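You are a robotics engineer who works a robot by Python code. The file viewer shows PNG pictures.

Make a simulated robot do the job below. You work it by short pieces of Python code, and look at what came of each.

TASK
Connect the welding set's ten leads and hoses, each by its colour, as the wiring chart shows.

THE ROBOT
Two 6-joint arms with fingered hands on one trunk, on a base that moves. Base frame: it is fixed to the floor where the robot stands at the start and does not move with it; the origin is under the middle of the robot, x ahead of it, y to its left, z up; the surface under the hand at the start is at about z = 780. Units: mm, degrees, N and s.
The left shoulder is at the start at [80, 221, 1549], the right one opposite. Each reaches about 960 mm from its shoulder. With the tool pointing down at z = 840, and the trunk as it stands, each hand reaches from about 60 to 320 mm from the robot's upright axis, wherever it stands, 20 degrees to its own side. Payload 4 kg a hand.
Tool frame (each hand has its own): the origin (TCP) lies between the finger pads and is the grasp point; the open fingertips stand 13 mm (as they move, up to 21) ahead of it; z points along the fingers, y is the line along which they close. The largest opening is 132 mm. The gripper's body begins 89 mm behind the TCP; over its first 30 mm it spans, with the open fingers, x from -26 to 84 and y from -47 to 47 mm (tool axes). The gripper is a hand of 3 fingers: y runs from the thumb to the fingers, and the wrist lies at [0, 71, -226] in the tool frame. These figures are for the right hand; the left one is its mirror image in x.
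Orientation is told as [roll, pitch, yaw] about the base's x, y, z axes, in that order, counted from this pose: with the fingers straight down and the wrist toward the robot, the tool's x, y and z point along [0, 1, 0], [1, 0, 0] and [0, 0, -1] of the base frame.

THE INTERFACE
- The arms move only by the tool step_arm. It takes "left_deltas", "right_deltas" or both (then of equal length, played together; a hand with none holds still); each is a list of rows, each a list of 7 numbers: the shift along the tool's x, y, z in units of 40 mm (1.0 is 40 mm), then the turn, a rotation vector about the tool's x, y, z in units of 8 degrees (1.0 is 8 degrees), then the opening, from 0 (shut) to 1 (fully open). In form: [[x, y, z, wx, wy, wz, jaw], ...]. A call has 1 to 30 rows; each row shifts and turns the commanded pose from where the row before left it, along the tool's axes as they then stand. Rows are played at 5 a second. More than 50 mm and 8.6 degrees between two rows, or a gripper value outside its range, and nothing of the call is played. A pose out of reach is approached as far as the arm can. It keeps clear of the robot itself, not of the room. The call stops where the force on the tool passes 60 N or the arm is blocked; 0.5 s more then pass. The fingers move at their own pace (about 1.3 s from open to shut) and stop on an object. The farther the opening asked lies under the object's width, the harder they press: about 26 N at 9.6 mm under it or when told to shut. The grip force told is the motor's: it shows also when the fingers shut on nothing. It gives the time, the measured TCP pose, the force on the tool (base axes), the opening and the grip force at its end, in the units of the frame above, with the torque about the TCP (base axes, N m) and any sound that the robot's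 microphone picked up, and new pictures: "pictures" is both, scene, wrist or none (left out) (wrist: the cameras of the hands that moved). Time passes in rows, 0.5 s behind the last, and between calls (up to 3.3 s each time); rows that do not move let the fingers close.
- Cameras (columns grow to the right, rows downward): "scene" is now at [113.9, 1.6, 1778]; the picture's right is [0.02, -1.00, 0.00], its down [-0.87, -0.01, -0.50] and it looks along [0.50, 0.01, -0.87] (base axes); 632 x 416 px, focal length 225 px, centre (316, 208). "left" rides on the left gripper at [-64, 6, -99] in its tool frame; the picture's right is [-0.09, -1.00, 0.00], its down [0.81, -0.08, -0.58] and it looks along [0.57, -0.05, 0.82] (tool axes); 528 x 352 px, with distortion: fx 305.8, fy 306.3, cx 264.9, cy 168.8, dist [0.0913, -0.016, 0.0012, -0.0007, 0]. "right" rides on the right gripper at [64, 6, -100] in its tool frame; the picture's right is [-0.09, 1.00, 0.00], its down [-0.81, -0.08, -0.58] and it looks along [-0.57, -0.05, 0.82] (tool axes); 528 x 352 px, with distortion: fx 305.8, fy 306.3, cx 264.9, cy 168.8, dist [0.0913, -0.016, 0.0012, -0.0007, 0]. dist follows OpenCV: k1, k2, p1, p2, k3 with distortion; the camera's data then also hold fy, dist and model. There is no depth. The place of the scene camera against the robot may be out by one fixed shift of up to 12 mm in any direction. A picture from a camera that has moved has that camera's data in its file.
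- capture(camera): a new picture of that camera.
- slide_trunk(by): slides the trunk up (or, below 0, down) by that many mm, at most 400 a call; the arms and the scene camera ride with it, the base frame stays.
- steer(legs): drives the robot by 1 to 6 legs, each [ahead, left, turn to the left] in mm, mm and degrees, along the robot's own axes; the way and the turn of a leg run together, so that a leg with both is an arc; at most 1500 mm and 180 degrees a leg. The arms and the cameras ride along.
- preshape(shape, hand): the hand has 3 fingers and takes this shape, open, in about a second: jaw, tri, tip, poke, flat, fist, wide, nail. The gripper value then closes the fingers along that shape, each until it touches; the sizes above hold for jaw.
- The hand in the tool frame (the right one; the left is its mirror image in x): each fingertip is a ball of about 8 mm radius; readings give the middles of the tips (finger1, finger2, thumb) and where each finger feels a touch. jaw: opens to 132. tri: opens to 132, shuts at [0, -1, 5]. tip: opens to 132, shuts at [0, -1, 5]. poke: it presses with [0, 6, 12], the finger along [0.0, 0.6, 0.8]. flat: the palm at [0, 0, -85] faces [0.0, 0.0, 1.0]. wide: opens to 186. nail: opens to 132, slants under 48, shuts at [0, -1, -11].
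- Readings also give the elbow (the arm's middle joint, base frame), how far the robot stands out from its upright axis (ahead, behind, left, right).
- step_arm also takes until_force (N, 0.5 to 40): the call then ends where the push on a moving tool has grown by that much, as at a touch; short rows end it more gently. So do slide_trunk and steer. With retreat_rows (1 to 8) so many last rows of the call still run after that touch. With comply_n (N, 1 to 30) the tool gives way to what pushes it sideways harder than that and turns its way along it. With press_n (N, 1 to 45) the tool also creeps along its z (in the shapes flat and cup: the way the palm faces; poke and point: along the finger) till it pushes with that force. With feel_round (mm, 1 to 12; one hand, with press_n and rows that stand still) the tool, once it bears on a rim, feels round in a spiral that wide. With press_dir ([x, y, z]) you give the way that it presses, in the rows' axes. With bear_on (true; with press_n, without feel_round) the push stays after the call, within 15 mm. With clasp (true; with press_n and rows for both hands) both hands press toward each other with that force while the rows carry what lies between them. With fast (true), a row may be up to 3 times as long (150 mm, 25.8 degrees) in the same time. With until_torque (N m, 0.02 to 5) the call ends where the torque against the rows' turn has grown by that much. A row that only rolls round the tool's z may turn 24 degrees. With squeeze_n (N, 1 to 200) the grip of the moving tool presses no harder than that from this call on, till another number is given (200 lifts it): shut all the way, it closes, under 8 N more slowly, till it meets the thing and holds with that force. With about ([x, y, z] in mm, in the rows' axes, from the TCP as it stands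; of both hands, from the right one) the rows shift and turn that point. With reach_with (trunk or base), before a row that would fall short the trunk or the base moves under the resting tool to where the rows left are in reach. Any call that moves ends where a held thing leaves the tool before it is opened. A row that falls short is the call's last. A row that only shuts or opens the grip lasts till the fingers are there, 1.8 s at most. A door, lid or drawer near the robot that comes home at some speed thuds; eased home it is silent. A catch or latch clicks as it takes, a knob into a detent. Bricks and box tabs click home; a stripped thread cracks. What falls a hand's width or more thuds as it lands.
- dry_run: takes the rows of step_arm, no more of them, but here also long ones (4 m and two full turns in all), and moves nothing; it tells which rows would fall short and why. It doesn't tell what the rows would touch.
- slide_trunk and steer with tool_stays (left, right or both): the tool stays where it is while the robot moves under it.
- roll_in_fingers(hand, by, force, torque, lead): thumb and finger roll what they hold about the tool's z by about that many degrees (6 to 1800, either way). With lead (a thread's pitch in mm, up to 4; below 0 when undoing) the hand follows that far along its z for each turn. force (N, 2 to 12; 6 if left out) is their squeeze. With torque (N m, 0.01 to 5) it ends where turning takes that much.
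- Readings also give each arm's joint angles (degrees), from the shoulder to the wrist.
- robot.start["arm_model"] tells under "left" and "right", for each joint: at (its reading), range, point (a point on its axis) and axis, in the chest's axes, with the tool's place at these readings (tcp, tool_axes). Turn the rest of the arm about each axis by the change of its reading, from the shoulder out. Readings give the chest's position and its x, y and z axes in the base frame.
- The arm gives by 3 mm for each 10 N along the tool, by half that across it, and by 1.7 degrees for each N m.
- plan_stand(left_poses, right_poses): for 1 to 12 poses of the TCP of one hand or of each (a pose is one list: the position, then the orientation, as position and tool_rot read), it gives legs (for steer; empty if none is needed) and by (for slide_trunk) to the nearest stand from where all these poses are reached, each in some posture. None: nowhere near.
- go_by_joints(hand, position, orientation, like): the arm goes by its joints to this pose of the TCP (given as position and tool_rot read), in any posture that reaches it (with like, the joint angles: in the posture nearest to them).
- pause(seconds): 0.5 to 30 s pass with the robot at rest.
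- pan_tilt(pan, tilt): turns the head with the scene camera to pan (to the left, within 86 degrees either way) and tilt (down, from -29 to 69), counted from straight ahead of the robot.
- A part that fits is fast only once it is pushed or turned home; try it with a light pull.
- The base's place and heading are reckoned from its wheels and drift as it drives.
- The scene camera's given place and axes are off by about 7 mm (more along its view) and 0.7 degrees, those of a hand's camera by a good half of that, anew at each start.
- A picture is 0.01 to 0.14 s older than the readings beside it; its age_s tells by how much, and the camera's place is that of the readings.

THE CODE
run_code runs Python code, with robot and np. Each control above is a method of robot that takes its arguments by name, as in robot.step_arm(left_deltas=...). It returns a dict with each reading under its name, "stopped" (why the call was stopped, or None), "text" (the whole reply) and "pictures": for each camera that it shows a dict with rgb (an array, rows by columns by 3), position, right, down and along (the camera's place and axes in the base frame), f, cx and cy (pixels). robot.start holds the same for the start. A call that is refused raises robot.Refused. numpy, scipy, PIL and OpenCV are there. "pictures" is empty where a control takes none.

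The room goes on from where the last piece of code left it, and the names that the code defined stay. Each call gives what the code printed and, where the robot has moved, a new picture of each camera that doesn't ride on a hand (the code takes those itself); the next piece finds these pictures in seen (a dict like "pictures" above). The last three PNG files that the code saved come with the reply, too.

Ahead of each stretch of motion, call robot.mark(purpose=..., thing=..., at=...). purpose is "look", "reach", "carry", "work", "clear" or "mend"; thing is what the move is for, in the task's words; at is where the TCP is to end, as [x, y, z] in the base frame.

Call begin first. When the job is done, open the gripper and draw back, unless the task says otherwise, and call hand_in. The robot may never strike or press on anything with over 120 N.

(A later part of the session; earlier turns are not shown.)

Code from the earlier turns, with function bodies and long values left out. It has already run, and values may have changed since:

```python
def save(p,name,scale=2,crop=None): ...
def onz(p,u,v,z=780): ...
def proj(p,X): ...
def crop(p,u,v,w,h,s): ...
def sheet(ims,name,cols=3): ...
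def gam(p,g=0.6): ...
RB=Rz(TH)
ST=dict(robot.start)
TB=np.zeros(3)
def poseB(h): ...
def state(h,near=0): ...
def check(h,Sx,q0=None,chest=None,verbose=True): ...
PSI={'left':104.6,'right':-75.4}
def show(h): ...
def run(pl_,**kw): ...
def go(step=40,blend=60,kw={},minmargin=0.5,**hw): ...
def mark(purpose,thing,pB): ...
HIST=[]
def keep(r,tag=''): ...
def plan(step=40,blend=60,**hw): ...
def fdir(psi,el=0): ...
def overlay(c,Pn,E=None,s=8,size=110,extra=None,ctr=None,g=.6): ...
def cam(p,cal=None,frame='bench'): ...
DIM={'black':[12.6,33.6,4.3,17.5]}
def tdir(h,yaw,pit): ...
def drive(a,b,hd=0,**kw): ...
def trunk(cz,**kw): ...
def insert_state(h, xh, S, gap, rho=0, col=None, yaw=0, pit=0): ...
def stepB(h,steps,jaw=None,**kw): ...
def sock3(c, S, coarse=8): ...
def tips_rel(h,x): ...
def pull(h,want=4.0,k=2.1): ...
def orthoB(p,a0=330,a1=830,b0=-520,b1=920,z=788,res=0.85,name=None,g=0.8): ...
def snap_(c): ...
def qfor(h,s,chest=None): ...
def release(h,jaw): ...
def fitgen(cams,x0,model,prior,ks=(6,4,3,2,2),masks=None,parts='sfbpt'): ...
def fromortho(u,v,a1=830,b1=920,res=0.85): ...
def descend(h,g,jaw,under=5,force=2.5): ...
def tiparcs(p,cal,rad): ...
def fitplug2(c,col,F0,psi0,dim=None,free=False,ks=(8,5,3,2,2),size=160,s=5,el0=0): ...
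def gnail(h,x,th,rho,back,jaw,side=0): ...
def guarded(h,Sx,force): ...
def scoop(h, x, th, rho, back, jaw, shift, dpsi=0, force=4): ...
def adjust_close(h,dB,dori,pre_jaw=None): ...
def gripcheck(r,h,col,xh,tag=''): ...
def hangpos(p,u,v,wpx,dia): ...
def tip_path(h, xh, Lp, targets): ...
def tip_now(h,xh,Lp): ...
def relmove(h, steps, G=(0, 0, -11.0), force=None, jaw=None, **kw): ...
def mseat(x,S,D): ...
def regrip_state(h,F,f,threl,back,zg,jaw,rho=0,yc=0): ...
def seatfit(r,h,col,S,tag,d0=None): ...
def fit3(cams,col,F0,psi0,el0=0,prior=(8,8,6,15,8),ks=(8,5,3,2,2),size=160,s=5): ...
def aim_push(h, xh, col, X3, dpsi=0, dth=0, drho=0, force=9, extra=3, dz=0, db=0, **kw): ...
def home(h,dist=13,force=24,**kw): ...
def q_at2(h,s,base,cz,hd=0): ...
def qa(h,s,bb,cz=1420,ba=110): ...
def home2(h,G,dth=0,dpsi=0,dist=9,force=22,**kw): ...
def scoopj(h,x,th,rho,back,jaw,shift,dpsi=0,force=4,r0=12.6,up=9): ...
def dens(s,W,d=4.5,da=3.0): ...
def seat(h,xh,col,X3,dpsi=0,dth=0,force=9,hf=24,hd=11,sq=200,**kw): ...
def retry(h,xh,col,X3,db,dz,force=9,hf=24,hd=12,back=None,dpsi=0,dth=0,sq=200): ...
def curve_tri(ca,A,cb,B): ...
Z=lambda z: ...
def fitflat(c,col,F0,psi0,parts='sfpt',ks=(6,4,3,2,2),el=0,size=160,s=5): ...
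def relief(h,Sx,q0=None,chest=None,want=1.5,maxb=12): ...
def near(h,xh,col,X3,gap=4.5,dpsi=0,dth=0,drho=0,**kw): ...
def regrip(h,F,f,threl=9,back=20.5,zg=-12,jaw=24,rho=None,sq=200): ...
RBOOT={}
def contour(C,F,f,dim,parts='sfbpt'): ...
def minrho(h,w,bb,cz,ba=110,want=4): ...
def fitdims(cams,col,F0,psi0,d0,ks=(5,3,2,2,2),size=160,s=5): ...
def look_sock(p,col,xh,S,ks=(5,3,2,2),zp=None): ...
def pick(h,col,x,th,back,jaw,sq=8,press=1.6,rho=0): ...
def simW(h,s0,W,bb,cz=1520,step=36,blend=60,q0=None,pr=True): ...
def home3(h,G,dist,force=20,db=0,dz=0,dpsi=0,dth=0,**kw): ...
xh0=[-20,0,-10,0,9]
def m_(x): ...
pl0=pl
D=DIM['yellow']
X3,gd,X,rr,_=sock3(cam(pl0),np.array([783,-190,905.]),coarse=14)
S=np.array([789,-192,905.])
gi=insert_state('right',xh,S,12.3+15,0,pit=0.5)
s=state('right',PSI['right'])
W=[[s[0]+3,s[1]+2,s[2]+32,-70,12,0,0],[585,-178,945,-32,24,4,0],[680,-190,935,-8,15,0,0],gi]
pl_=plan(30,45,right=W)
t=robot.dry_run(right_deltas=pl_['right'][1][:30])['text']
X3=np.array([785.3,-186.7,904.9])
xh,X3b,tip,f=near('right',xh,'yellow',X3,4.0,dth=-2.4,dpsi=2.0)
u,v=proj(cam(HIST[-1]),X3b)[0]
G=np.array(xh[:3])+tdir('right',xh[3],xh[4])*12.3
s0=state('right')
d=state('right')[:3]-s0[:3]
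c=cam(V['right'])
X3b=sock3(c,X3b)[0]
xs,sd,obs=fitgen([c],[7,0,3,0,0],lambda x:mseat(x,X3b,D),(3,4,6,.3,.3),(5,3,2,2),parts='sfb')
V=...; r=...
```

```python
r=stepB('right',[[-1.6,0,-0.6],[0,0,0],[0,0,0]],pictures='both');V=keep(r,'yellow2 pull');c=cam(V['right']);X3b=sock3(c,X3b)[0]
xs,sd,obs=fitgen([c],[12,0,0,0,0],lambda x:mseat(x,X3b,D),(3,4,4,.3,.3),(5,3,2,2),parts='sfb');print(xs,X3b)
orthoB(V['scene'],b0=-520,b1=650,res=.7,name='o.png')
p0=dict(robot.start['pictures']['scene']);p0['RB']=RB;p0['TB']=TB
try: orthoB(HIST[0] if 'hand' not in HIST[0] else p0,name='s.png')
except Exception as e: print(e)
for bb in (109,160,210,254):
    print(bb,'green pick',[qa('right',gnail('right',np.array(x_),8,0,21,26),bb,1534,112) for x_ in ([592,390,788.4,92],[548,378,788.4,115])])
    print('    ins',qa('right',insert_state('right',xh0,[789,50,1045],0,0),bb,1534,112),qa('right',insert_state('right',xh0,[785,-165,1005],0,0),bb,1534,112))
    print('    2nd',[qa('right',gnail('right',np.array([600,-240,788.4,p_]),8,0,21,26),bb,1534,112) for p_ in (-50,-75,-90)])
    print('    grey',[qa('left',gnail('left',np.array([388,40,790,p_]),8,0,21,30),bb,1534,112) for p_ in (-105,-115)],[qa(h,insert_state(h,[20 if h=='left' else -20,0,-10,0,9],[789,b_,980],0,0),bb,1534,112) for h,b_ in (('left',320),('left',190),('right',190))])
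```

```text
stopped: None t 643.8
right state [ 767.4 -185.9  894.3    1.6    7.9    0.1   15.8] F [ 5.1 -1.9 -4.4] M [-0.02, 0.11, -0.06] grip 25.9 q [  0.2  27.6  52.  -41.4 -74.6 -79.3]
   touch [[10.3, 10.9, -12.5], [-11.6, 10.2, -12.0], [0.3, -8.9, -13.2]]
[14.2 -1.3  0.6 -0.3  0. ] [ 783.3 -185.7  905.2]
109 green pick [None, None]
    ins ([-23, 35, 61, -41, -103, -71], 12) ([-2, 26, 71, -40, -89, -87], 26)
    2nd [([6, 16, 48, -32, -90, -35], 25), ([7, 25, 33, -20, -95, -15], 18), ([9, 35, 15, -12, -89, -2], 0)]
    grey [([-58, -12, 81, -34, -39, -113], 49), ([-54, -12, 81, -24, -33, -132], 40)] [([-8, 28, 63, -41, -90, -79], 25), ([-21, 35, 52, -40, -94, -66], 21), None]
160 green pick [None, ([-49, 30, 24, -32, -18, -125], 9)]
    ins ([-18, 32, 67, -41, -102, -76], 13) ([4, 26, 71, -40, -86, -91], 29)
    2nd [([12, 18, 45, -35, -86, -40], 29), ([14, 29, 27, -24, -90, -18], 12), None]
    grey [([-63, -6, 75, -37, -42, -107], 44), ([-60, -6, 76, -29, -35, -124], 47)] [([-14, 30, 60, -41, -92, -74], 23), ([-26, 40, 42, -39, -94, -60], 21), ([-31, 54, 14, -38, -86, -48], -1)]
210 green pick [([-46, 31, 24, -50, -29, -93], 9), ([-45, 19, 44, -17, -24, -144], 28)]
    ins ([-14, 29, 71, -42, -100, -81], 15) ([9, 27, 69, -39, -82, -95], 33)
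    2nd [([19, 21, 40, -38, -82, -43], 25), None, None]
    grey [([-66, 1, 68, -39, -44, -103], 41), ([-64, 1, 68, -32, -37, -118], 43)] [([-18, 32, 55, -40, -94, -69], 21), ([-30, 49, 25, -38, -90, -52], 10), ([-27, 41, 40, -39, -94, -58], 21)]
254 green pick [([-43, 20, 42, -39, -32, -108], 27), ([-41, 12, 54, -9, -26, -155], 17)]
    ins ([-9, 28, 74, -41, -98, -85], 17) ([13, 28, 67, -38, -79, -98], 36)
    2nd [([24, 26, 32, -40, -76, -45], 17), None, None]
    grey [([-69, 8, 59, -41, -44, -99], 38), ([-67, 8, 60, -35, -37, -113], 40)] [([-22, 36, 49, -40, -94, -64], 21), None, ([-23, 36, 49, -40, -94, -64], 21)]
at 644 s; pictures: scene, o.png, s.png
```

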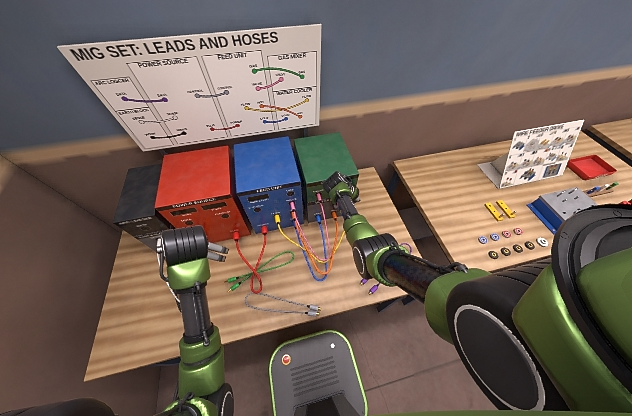

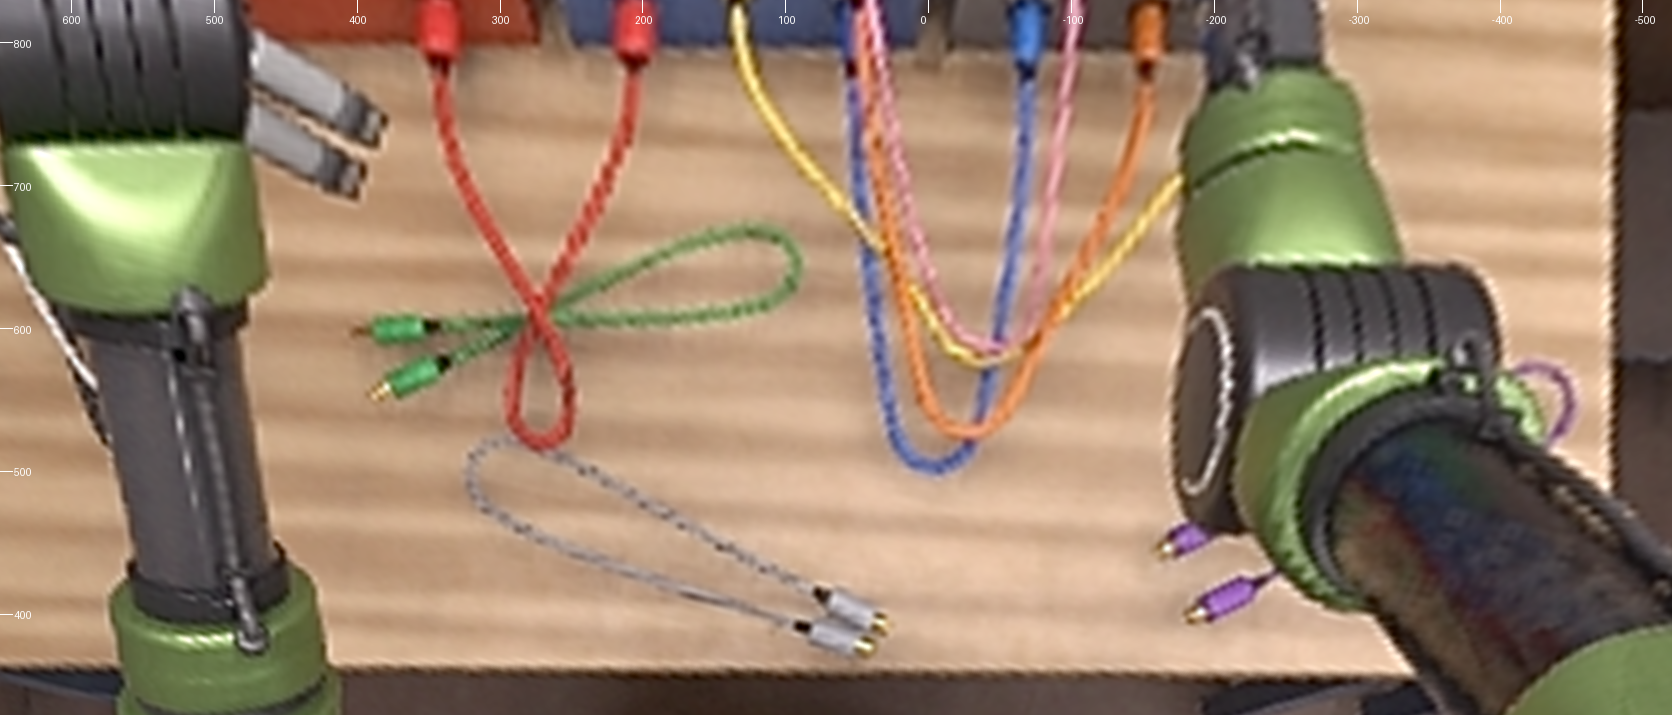

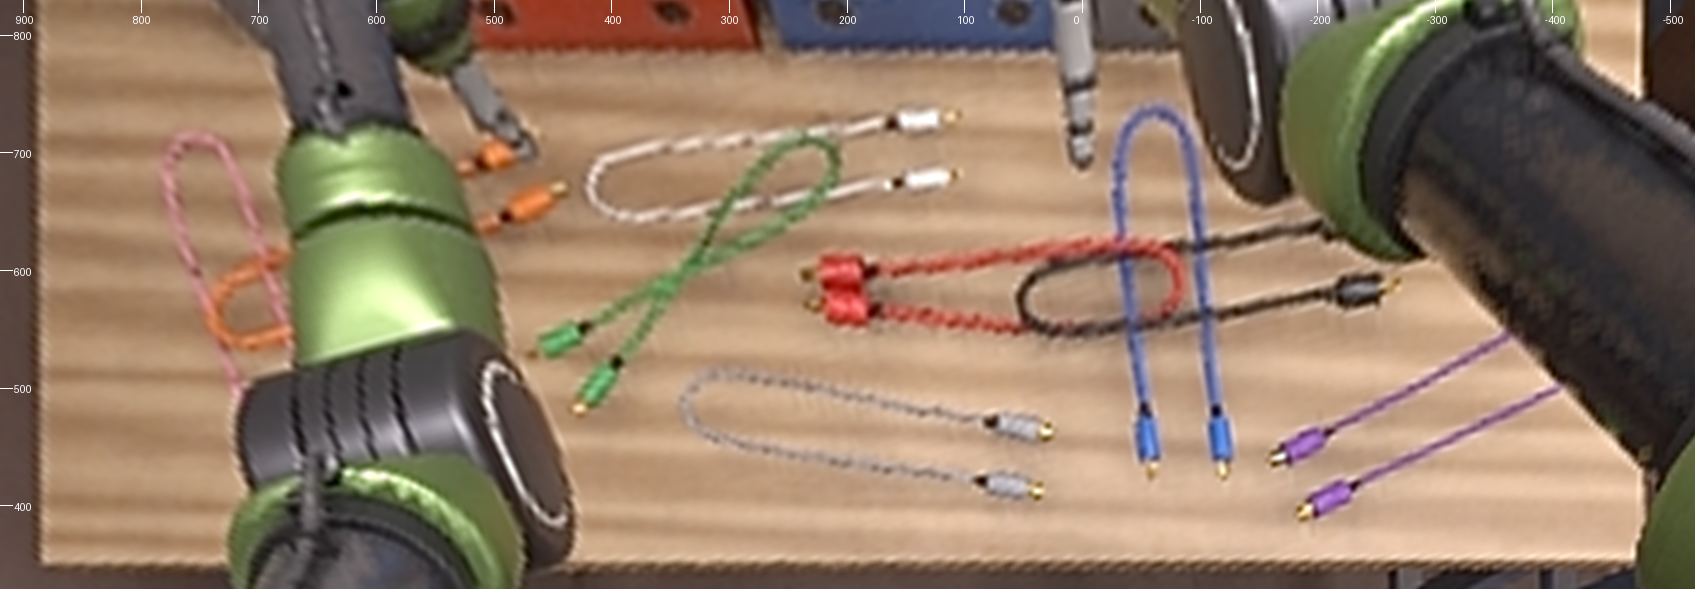

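```python
DIM['green']=[8.6,34.6,3.45,16.7]
xg=np.array([592,388,788.4,92])
s=state('right',PSI['right'])
WR=[[s[0]-10,s[1],s[2]+32,s[3],9,0,30],[670,-170,1000,14,14,0,32],[600,30,1020,52,14,0,34],[585,235,985,88,9,0,36]]
WL=[[600,600,1110,-12,20,0,60]]
pl_=plan(40,60,right=WR,left=WL)
for h in pl_: check(h,pl_[h][0])
t=robot.dry_run(left_deltas=pl_['left'][1],right_deltas=pl_['right'][1])['text'];print(t[:200])
if t.startswith('every row'):
    mark('clear','yellow lead',s+[-10,0,32,0,0,0,0])
    r=release('right',27)
    mark('reach','green lead',gnail('right',xg,8,0,21,26))
    r=go(step=40,blend=60,right=WR,left=WL,kw=dict(pictures='none'))
    r=drive(112,232)
    V=keep(r,'at green');orthoB(V['scene'],b0=-520,b1=650,res=.7,name='o.png');pr=snap_('right');save(pr,'r.png',2)
```

```text
right rows 16 ik err 0.0 min margin 32.7 at 3 [ -0.7   8.5  93.  -37.2 -82.3 -97.8] end [ -44.9   10.7   91.2  -24.4  -68.9 -128. ] clear [  7.7  10.   79.    5.5  14.4 341.6 194.8]
left rows 16 ik err 0.0 min margin 14.3 at 0 [  -4.    -5.9  132.7  -29.2  -93.8 -120.5] end [  35.2    5.9  117.3  -14.5  -81.5 -132.9] clear [222.4 255.4 272.8 173.2 293.2 464.3 380.8]
every row is in reach
left fingertips at the last pose, as now bent (base frame): [[703.0, 402.0, 1107.0], [723.0, 392.0, 1115.0], [747.0, 466.0, 1112.0]]
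right fingertips at the last pose, as now ben
stopped: None t 645.4
right state [ 766.1 -186.1  896.2    1.6    7.9    0.1   27.2] F [ 0.2 -0.6 -0.4] M [0.0, -0.01, -0.01] grip 0.1 q [  0.2  27.7  51.8 -41.4 -74.6 -79.4]
   touch None
right rows 16 ik err 0.0 min margin 32.6 at 3 [ -0.7   8.5  93.3 -37.  -82.4 -98.2] end [ -44.8   10.9   91.2  -24.2  -69.  -128.3] clear [  8.8  11.1  80.1   6.6  16.4 343.1 196.4]
left rows 16 ik err 0.0 min margin 14.4 at 0 [  -4.    -5.6  132.6  -29.2  -94.1 -120.6] end [  35.     6.2  117.2  -14.7  -81.8 -132.8] clear [222.6 255.5 273.  173.2 293.2 464.2 380.6]
stopped: None t 649.6
right state [586.2 236.4 983.3  87.9   8.7   0.1  36.1] F [0.9 0.2 0.4] M [-0.01, -0.02, -0.03] grip 0.2 q [ -45.1   10.4   91.8  -24.6  -69.3 -127.9]
left state [ 599.6  602.3 1107.9  -12.2   20.1    0.1   59.4] F [ 0.1  0.1 -0.1] M [0.01, -0.02, 0.02] grip 0.0 q [  35.3    5.3  118.2  -14.3  -81.4 -133. ]
stopped: None t 651.8
base [109.  230.1   0. ]
left state [ 593.8  724.  1109.3  -11.8   20.1    0.    59.4] F [-0.1  0.2 -0.9] M [0.02, 0.03, -0.02] grip 0.1 q [  35.2    5.1  118.4  -14.4  -81.4 -132.9]
right state [581.9 361.1 983.7  88.3   8.8   0.1  36.1] F [-0.4  0.2 -0.4] M [-0.02, -0.01, 0.01] grip 0.0 q [ -45.1   10.3   91.7  -24.6  -69.3 -127.8]
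at 652 s; pictures: scene, o.png, r.png
```

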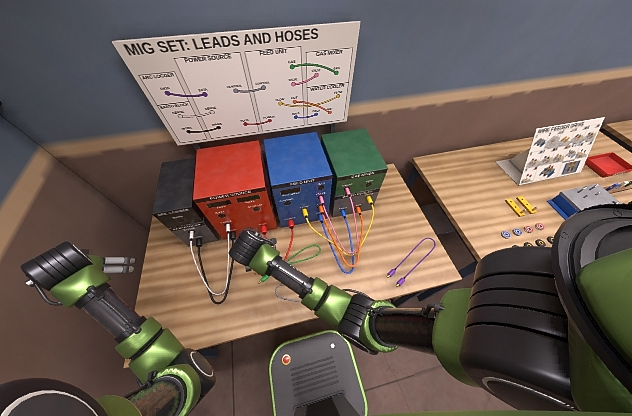

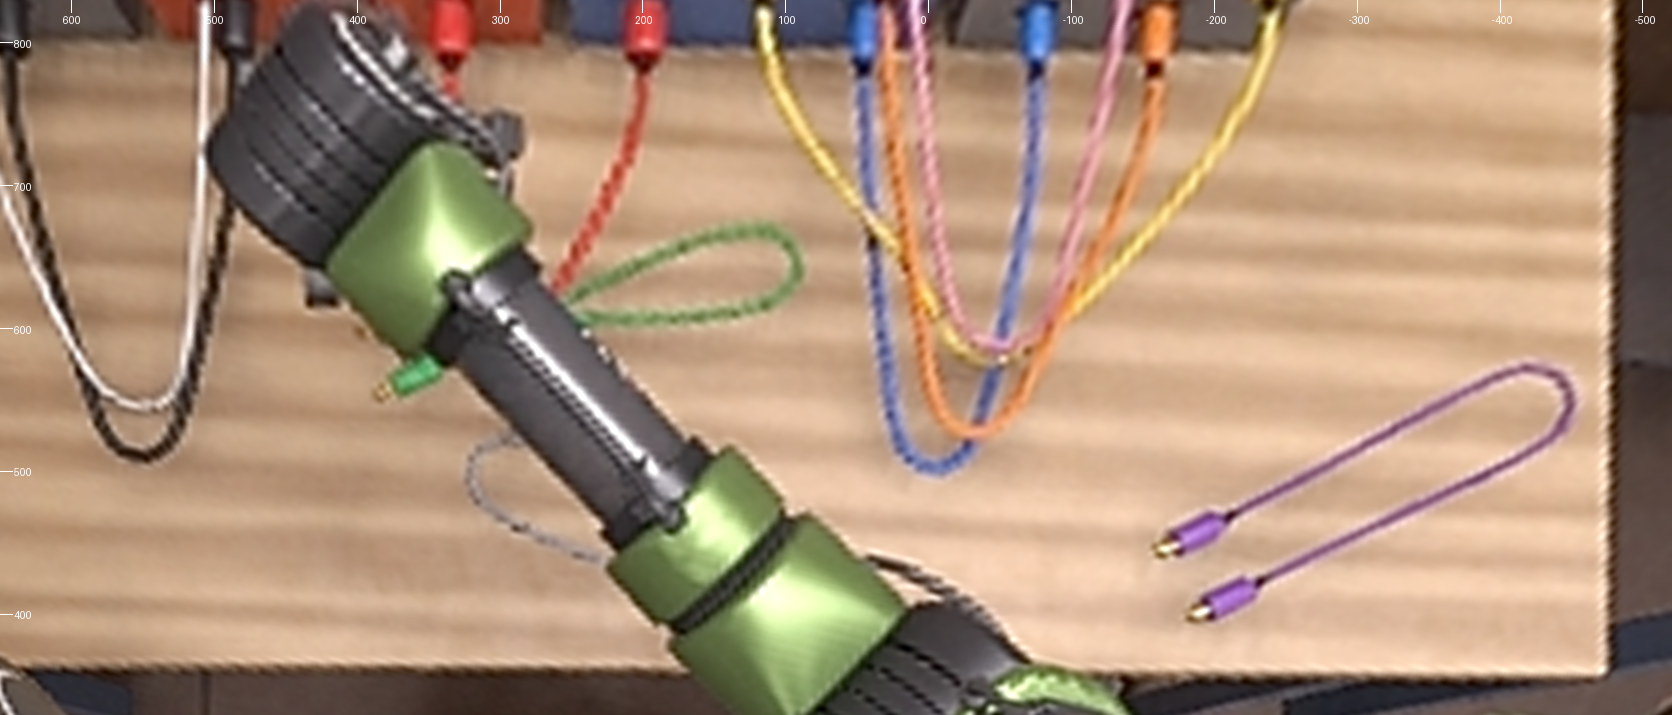

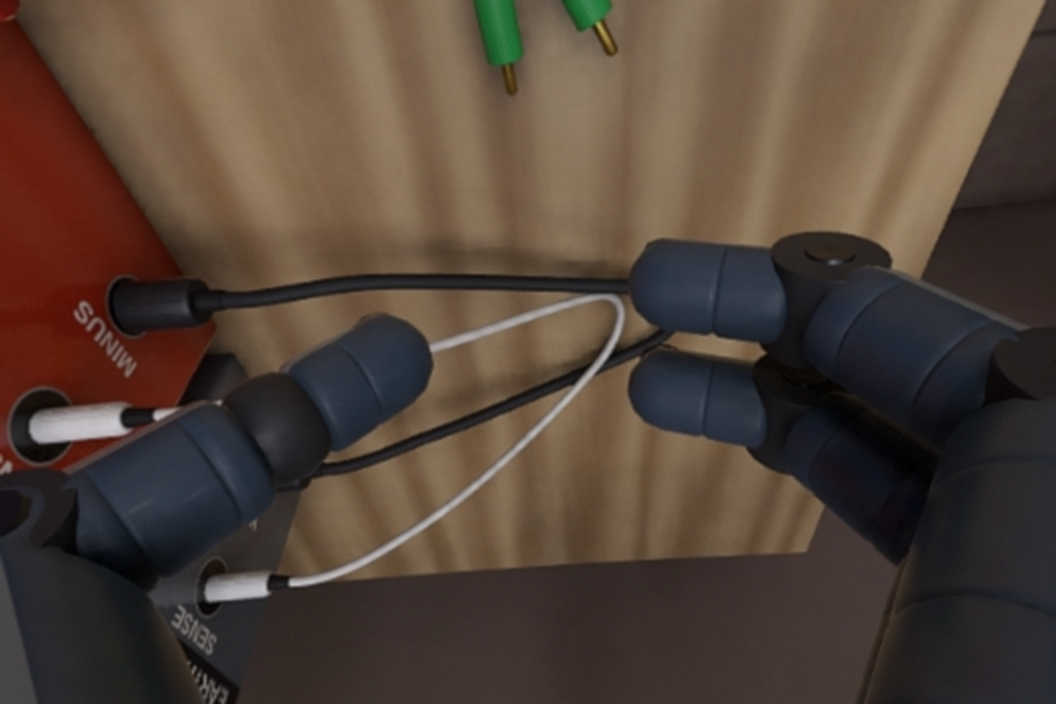

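```python
c0=cam(pr);F0=onz(c0,252.5,29,788);T0=onz(c0,256,46,788);B0=onz(c0,247,1,788);ps0=np.degrees(np.arctan2(*(T0-B0)[[1,0]]));print(F0,ps0,'near',onz(c0,298,9,788))
xg=np.r_[F0[:2],788,ps0]
g1=gnail('right',xg,8,0,21,32);g1[2]+=38;g1[:3]-=5*fdir(xg[3]);print(g1,qa('right',gnail('right',xg,8,0,21,32),230,1534,109))
r=go(step=36,blend=50,right=[g1],kw=dict(pictures='wrist'))
V=keep(r,'pre green');c=cam(V['right']);save(V['right'],'r.png',2)
xd,ims=fitdims([c],'green',xg[:2],xg[3],[7.8,2.6,5],ks=(10,6,4,3,2,2));print(xd)
xx,sd,obs=fitgen([c],[*xd,16.7],m_,[10,10,15,1,.5,.7,3],(3,3,2,2));print(xx,sd)
overlay(c,contour(c['position'],*m_(xx))[0],obs[0][0],s=6,size=140).save('z.png')
```

```text
[592.  379.8 788. ] 93.33349829817676 near [551.1 369.  788. ]
[593.5 355.1 817.2  93.3   8.    0.   32. ] ([-43, 23, 37, -41, -30, -107], 22)
right rows 7 ik err 0.0 min margin 40.2 at 6 [ -42.8   16.2   55.2  -31.1  -39.1 -118.8] end [ -42.8   16.2   55.2  -31.1  -39.1 -118.8] clear [160.6 185.1 173.  176.5 210.3 429.7 334.8]
stopped: None t 653.7
right state [592.5 355.2 816.5  93.2   7.8  -0.1  33.2] F [0.1 0.1 0.2] M [-0.02, -0.01, 0.03] grip 0.0 q [ -43.1   15.8   55.7  -31.7  -39.4 -118.1]
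[591.  379.5  93.7   8.1   2.5   5.4]
[591.  379.7  93.7   8.1   2.6   5.3  16.2] [0.1 0.2 0.2 0.1 0.1 0.2 0.3]
at 654 s; pictures: scene, r.png, z.png
```

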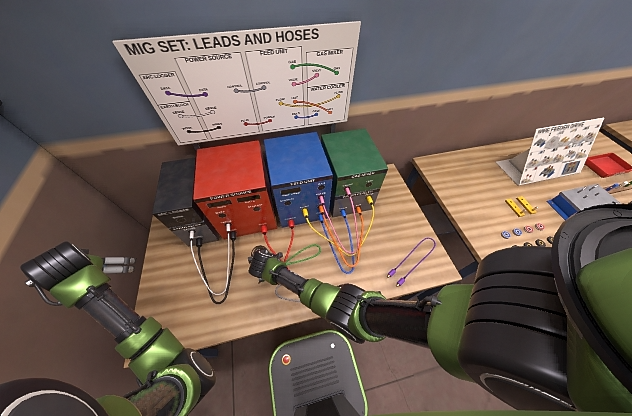

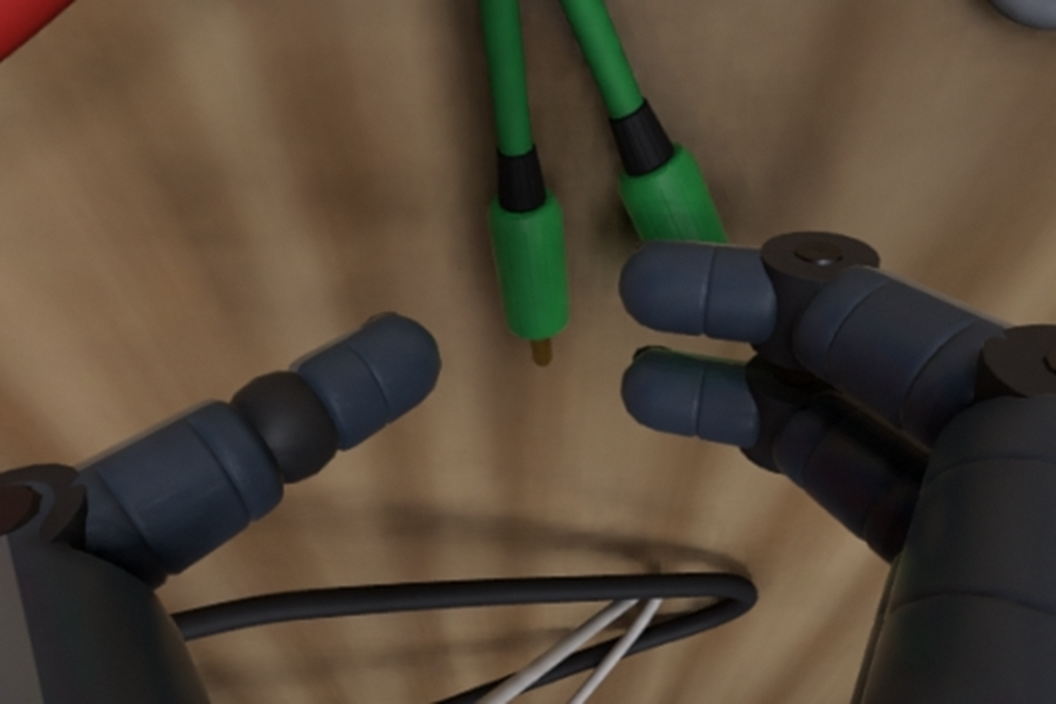

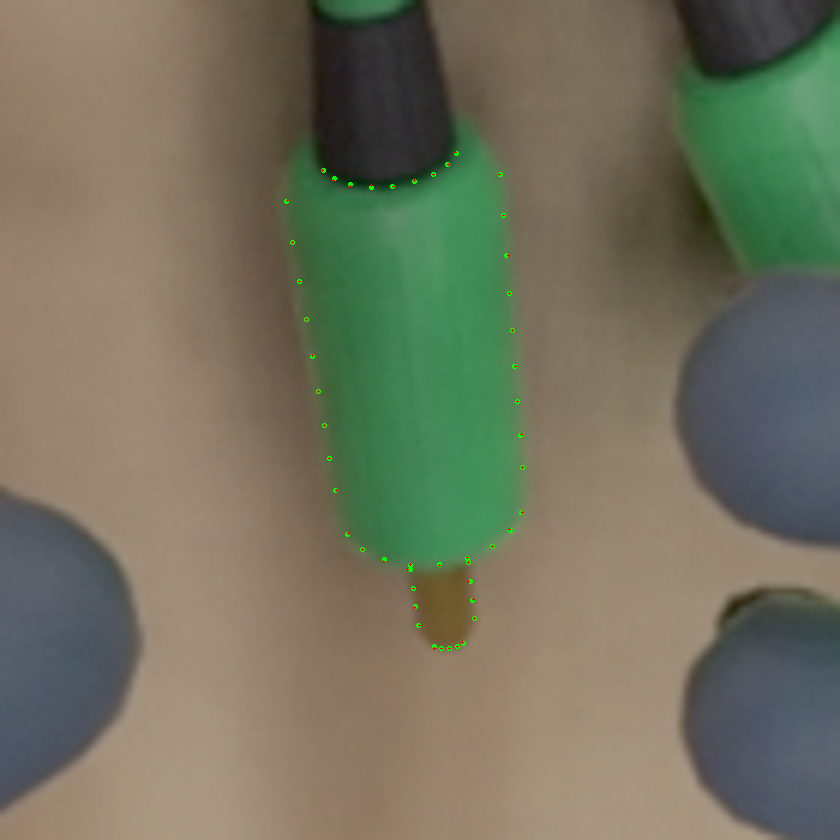

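```python
DIM['green']=[8.0,34.6,2.6,16.3];RBOOT[8.0]=5.3
x,im=fitplug2(c,'green',xx[:2],xx[2],ks=(3,2,2));print(x,'near rear',onz(c,325,84,793))
xn,imn=fitflat(c,'green',(551,369),115,parts='sb');print(xn)
xs=x.copy();xs[4]=0
r,xe=scoop('right',xs[:4],3.5,0,20.5,26,-7,force=3.5)
c=cam(keep(r,'at green')['right']);x2,im2=fitplug2(c,'green',xe[:2],xe[3],ks=(8,5,3,2,2));print(x2);tips_rel('right',x2)
p,Rt=poseB('right');T=np.array([p+Rt@np.array(t) for t in ST['right_fingertips']]);print('tip heights',T[:,2]);sheet([imn,im2],'z.png',2);save(HIST[-1],'r.png',2)
```

```text
[591.  379.8 787.8  93.7   0. ] near rear [566.8 336.4 793. ]
[550.3 367.7 787.8 117.6]
stopped: stopped in row 8 (right hand): the force on the tool changed by as much as was asked; the commanded pose now lies on the row's line, as far along as the tool got t 655.8
   stopped in row 8 (right hand): the force on the tool changed by as much as was asked; the commanded pose now lies on the row's line, as far along as the tool got
right state [598.8 360.4 791.3  93.5   4.6   0.   26.2] F [ 0.3 -0.3  0. ] M [-0.01, 0.02, 0.0] grip 0.1 q [ -44.3   21.9   42.2  -39.3  -36.1 -111. ]
   touch [[11.6, 30.9, -5.9], None, None]
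[596.  380.  788.3  89.4   0.8]
   along -33.3 side 17.6 up 13.0
   along -8.9 side 18.1 up 14.9
   along -19.1 side -25.0 up 14.7
tip heights [801.4 803.2 803.1]
at 656 s; pictures: scene, z.png, r.png
```

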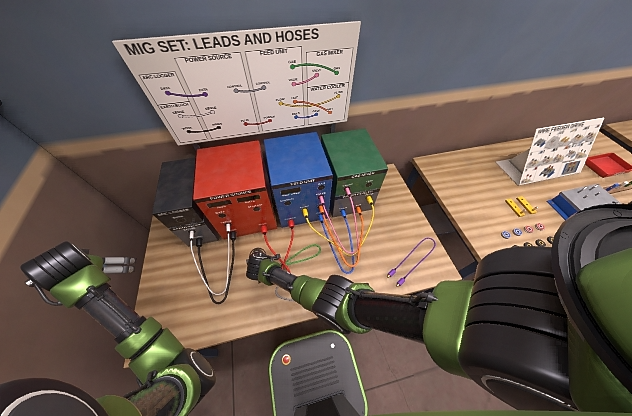

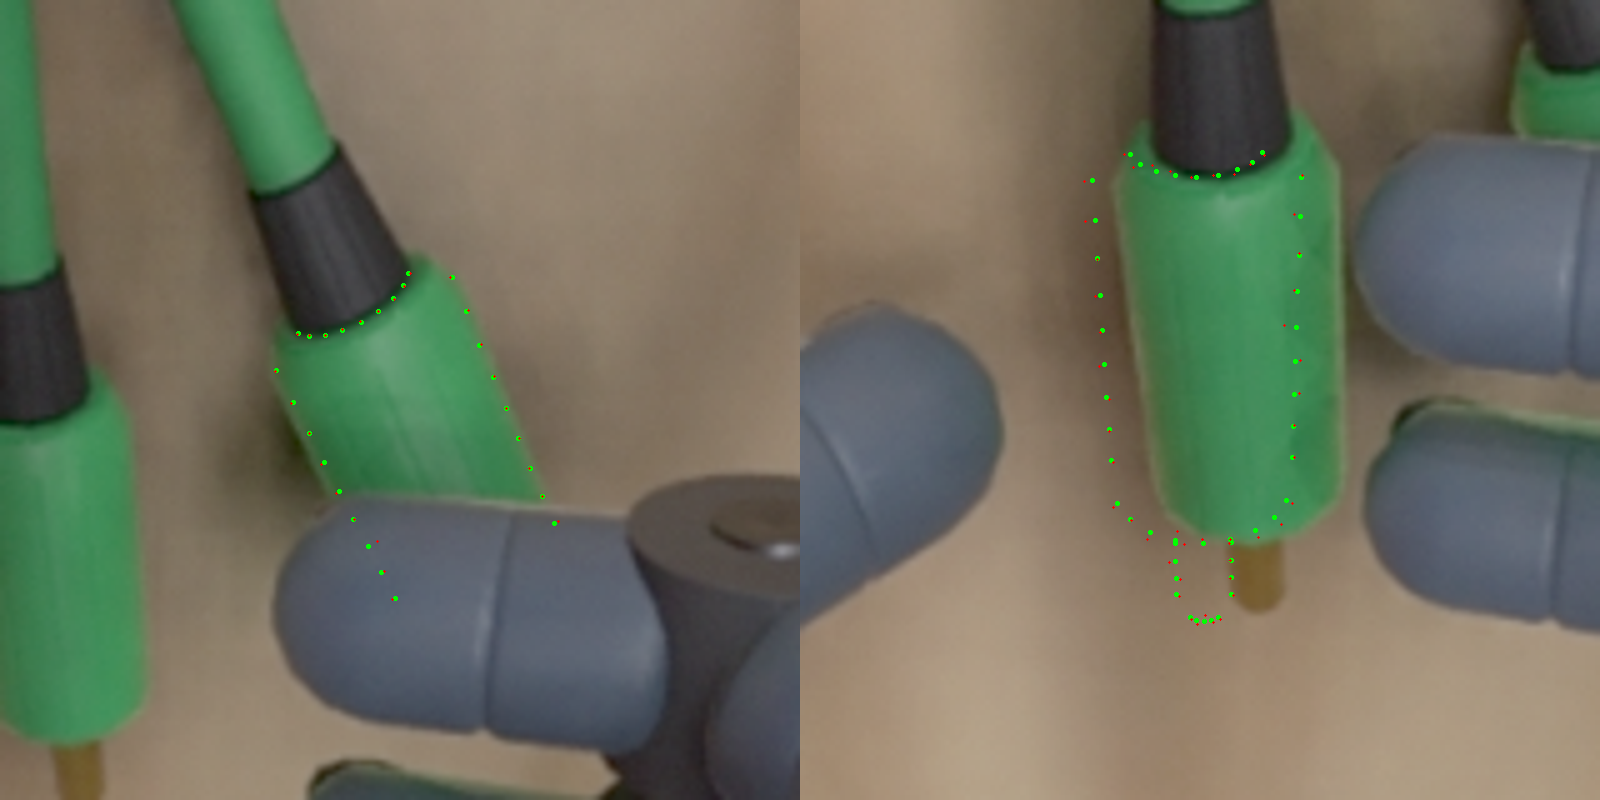

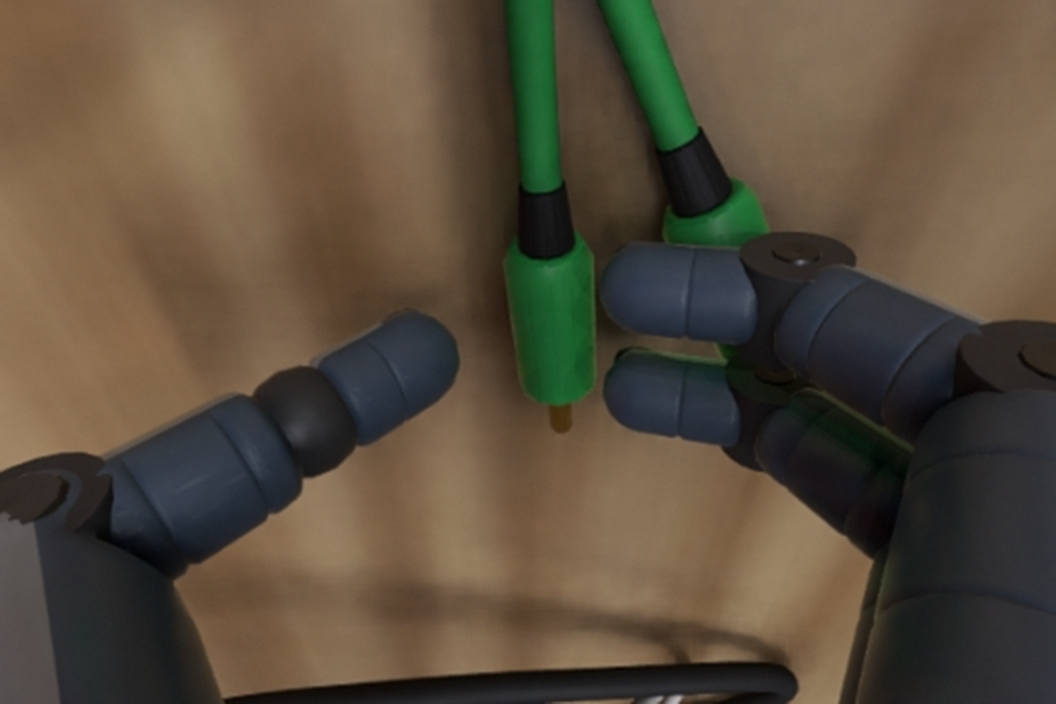

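```python
st=[[3.2,0,-0.4,-1,-0.4,0],[3.2,0,-0.9,-1,-0.4,0],[3.2,0,-1.8,-1,-0.3,0],[3.2,0,-2.4,-1,0,0],[3.2,0,-3.0,-1,0,0]]+[[0,0,-1.3,0,0,0]]*6
r=relmove('right',st,G=(0,0,-11),force=3.5);PSI['right']=state('right',PSI['right'])[3]
c=cam(keep(r,'at green')['right']);p,Rt=poseB('right');F0=p+Rt@[-20,5,-8]
x2,im2=fitplug2(c,'green',F0[:2],PSI['right'],ks=(14,10,6,4,3,2));print(x2);tips_rel('right',x2)
T=np.array([p+Rt@np.array(t) for t in ST['right_fingertips']]);print('tip heights',T[:,2]);sheet([im2],'z.png',1);save(HIST[-1],'r.png',2)
```

```text
stopped: stopped in row 5 (right hand): the force on the tool changed by as much as was asked; the commanded pose now lies on the row's line, as far along as the tool got t 658.3
   stopped in row 5 (right hand): the force on the tool changed by as much as was asked; the commanded pose now lies on the row's line, as far along as the tool got
right state [609.1 360.4 788.2  90.1   3.2   0.2  26.1] F [0.6 0.1 1. ] M [-0.03, 0.05, 0.03] grip 0.1 q [ -44.3   26.2   34.5  -44.   -36.7 -104.1]
   touch [[11.4, 42.5, -10.2], None, None] tips [[11.3, 21.5, -11.0], [-13.1, 20.3, -10.9], [0.1, -22.0, -11.8]] front 681.0
[602.4 380.1 787.8  87.7  -0.5]
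   along -32.3 side 13.4 up 10.8
   along -7.9 side 13.2 up 12.1
   along -19.3 side -29.6 up 12.1
tip heights [798.6 799.9 799.9]
at 658 s; pictures: scene, z.png, r.png
```

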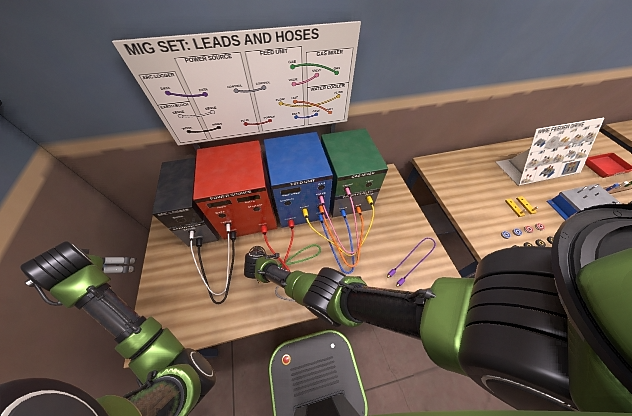

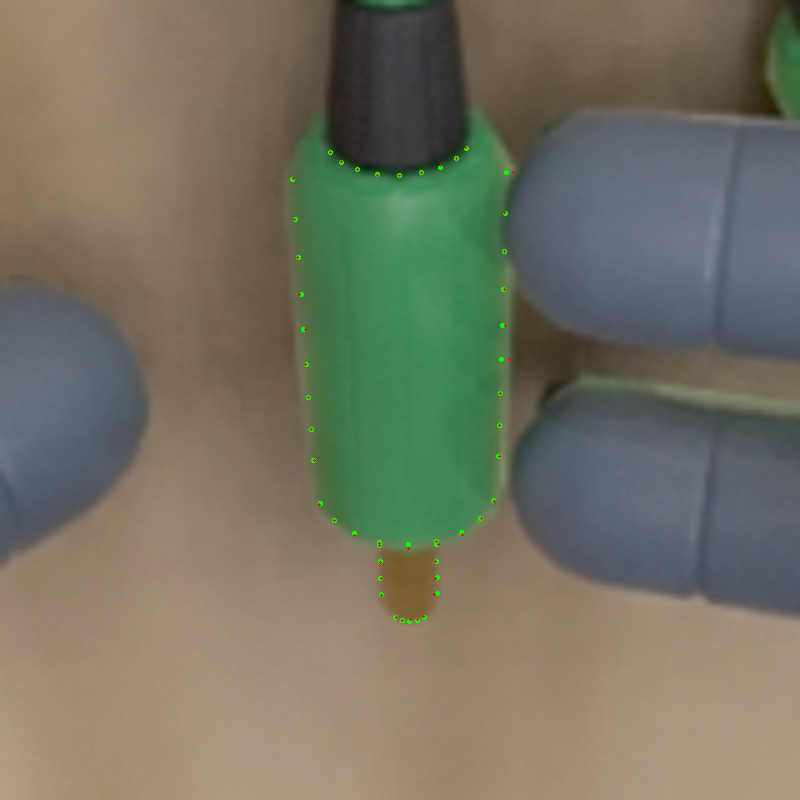

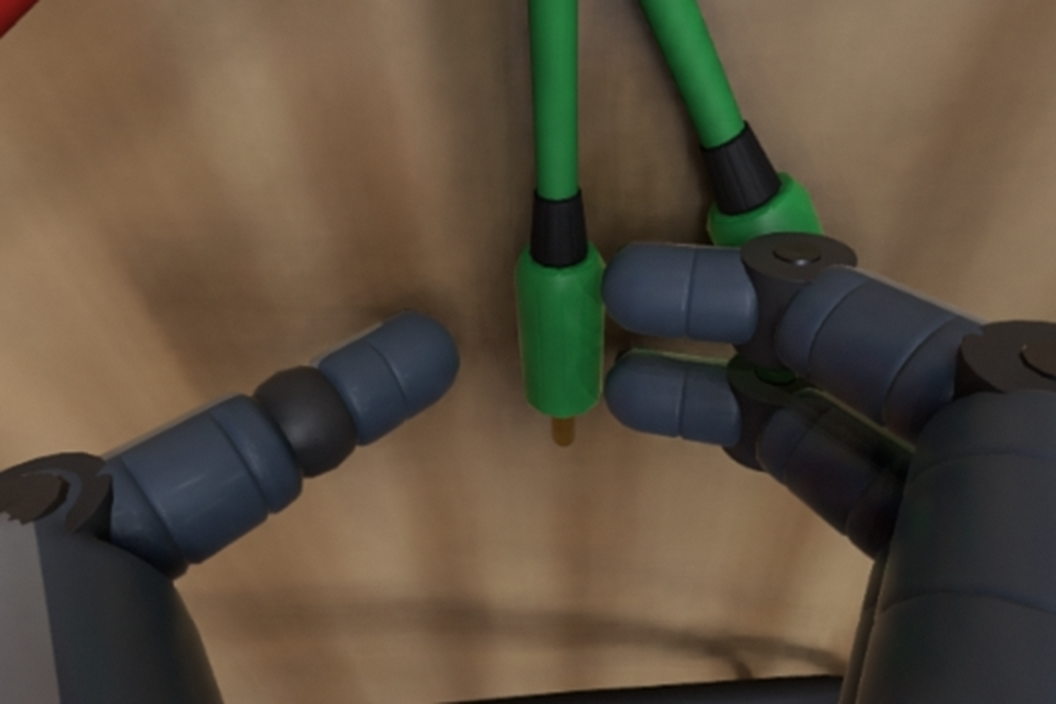

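```python
st=[[3.3,-0.2,0.2,-1.6,0,0],[3.3,-0.3,-0.7,-1.6,0,0],[3.3,-0.4,-1.2,-1.4,0,0],[3.3,-0.5,-1.8,-1.2,0,0],[3.3,-0.6,-2.2,-1.2,0,0]]+[[0.3,0,-1.3,0,0,0]]*6
r=relmove('right',st,G=(0,0,-11),force=3.5);PSI['right']=state('right',PSI['right'])[3]
c=cam(keep(r,'at green')['right']);p,Rt=poseB('right');F0=p+Rt@[-20,6,-8]
x2,im2=fitplug2(c,'green',F0[:2],PSI['right'],ks=(14,10,6,4,3,2));print(x2);tips_rel('right',x2)
T=np.array([p+Rt@np.array(t) for t in ST['right_fingertips']]);print('tip heights',T[:,2]);sheet([im2],'z.png',1);save(HIST[-1],'r.png',2)
```

```text
stopped: None t 661.1
   right hand out of reach, approached as far as the arm can: row 8 (row 8: the arm is stretched; short by 3.0 mm and 0.0 degrees)
right state [621.5 357.8 781.4  83.    3.2   0.1  25.6] F [ 0.6 -0.4  0. ] M [0.01, -0.03, 0.04] grip 0.1 q [-43.8  36.7  13.4 -57.  -34.1 -83.7]
   touch None tips [[11.9, 21.3, -10.1], [-13.1, 20.3, -10.9], [0.1, -22.0, -11.8]] front 695.0
[618.5 378.9 787.8  82.4  -0.2]
   along -33.2 side 15.4 up 3.1
   along -8.3 side 14.7 up 5.2
   along -21.1 side -27.7 up 5.3
tip heights [790.9 793.  793.1]
at 661 s; pictures: scene, z.png, r.png
```

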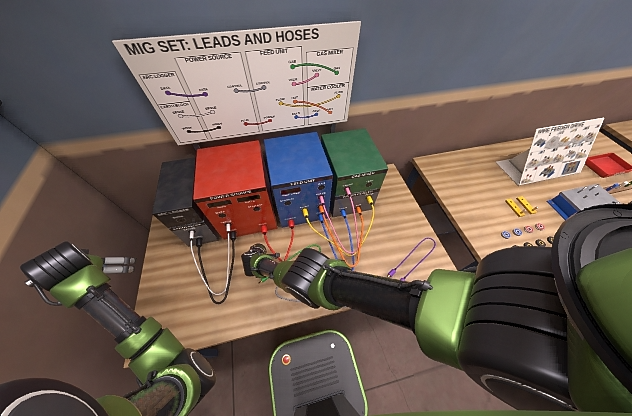

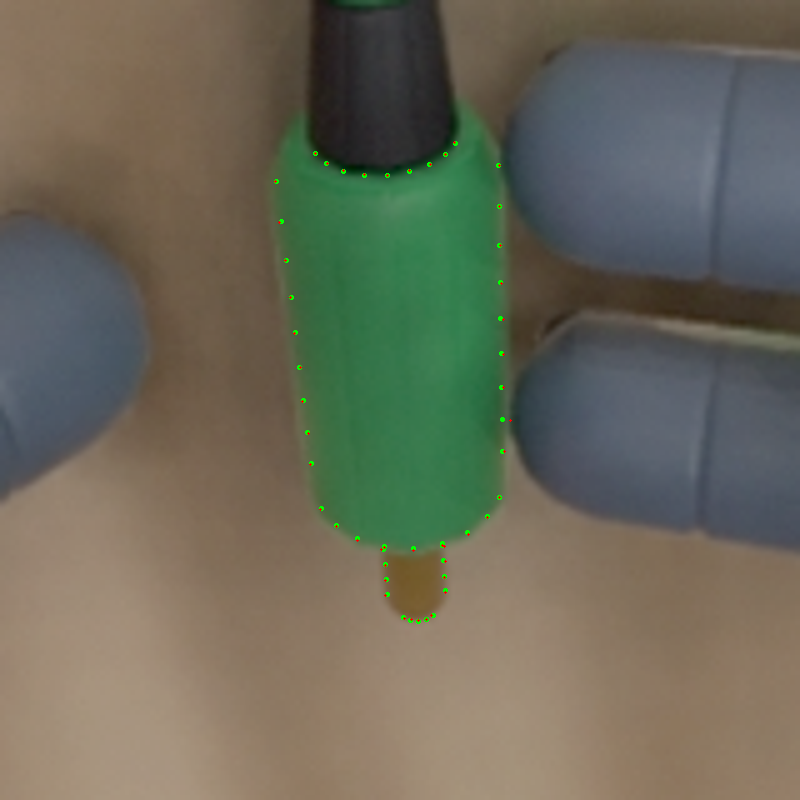

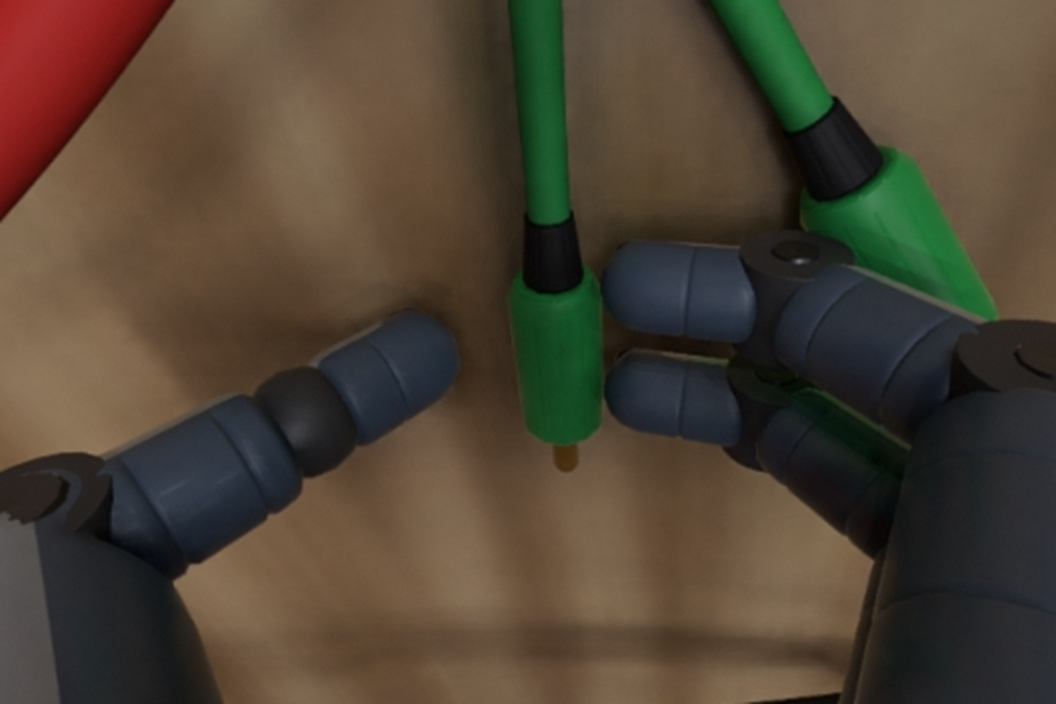

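```python
r=trunk(1512,tool_stays='right');show('right');print(ST.get('right_touch'))
p,Rt=poseB('right');T=np.array([p+Rt@np.array(t) for t in ST['right_fingertips']]);print('tip heights',T[:,2])
pr=snap_('right');c=cam(pr);x2,im2=fitplug2(c,'green',x2[:2],x2[3],ks=(8,5,3,2,2));print(x2);tips_rel('right',x2)
```

```text
stopped: None t 662.4
chest [172.6, 197.0, 1513.7]
right state [621.6 356.8 781.6  83.1   3.2   0.   25.6] F [-0.4  0.3  0.2] M [-0.0, -0.02, 0.0] grip 0.1 q [-43.8  27.3  35.6 -44.4 -42.2 -99.6]
[[11.4, 42.5, -10.2], None, None]
tip heights [791.  793.2 793.4]
[618.6 379.  787.8  82.5  -0.4]
   along -34.2 side 15.3 up 3.2
   along -9.3 side 14.5 up 5.4
   along -22.1 side -27.9 up 5.6
at 662 s; pictures: scene
```

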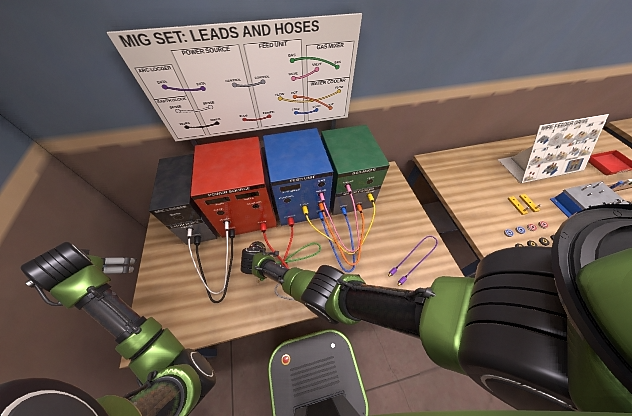

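```python
ST['right_touch']=None
r=relmove('right',[[0,0.9,-1.2,0,0,0]]*2+[[0,0,-1.2,0,0,0]]*4,force=3)
p,Rt=poseB('right');T=np.array([p+Rt@np.array(t) for t in ST['right_fingertips']]);print('tip heights',T[:,2])
if T[:,2].min()<790.2:
    r=relmove('right',[[-2.5,0,-1.2,0,0,0,22]]+[[0,0,0,0,0,0,0]]*3,G=(0,0,-11),squeeze_n=9);PSI['right']=state('right',PSI['right'])[3]
    xh,im=gripcheck(r,'right','green',[-20.5,0,-9,0,3],'green closed');sheet([im],'z.png',1)
```

```text
stopped: stopped in row 6 (right hand): the force on the tool changed by as much as was asked; the commanded pose now lies on the row's line, as far along as the tool got t 664.0
   stopped in row 6 (right hand): the force on the tool changed by as much as was asked; the commanded pose now lies on the row's line, as far along as the tool got
right state [622.5 359.8 779.2  83.    3.2   0.   25.9] F [-0.6  0.   2.7] M [-0.04, -0.05, -0.03] grip 0.1 q [-44.   28.5  32.8 -45.8 -41.3 -97.7]
   touch [None, None, [5.4, -21.3, -0.3]] tips [[11.9, 21.3, -10.1], [-13.1, 20.3, -10.9], [0.1, -22.0, -11.8]] front 695.0
tip heights [788.6 790.8 791. ]
stopped: None t 665.3
right state [619.  359.4 778.   83.    3.2   0.   17.2] F [-0.3 -0.6  0.5] M [0.03, -0.03, -0.01] grip 9.4 q [-44.2  27.8  33.8 -45.5 -41.6 -97.9]
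   touch [[10.3, 9.1, -11.3], [-11.0, 9.0, -9.2], [-0.7, -7.9, -13.3]] tips [[11.8, 14.8, -11.9], [-12.4, 15.2, -11.8], [0.2, -14.5, -14.6]] front 688.0
   inhand [-20.6   0.7  -9.3   0.2   3.5] axis beyond tips [0.6, 2.0, 4.0] tips [[11.8, 14.8, -11.9], [-12.4, 15.2, -11.8], [0.2, -14.5, -14.6]] touch [[10.3, 9.1, -11.3], [-11.0, 9.0, -9.2], [-0.7, -7.9, -13.3]]
at 665 s; pictures: scene, z.png
```

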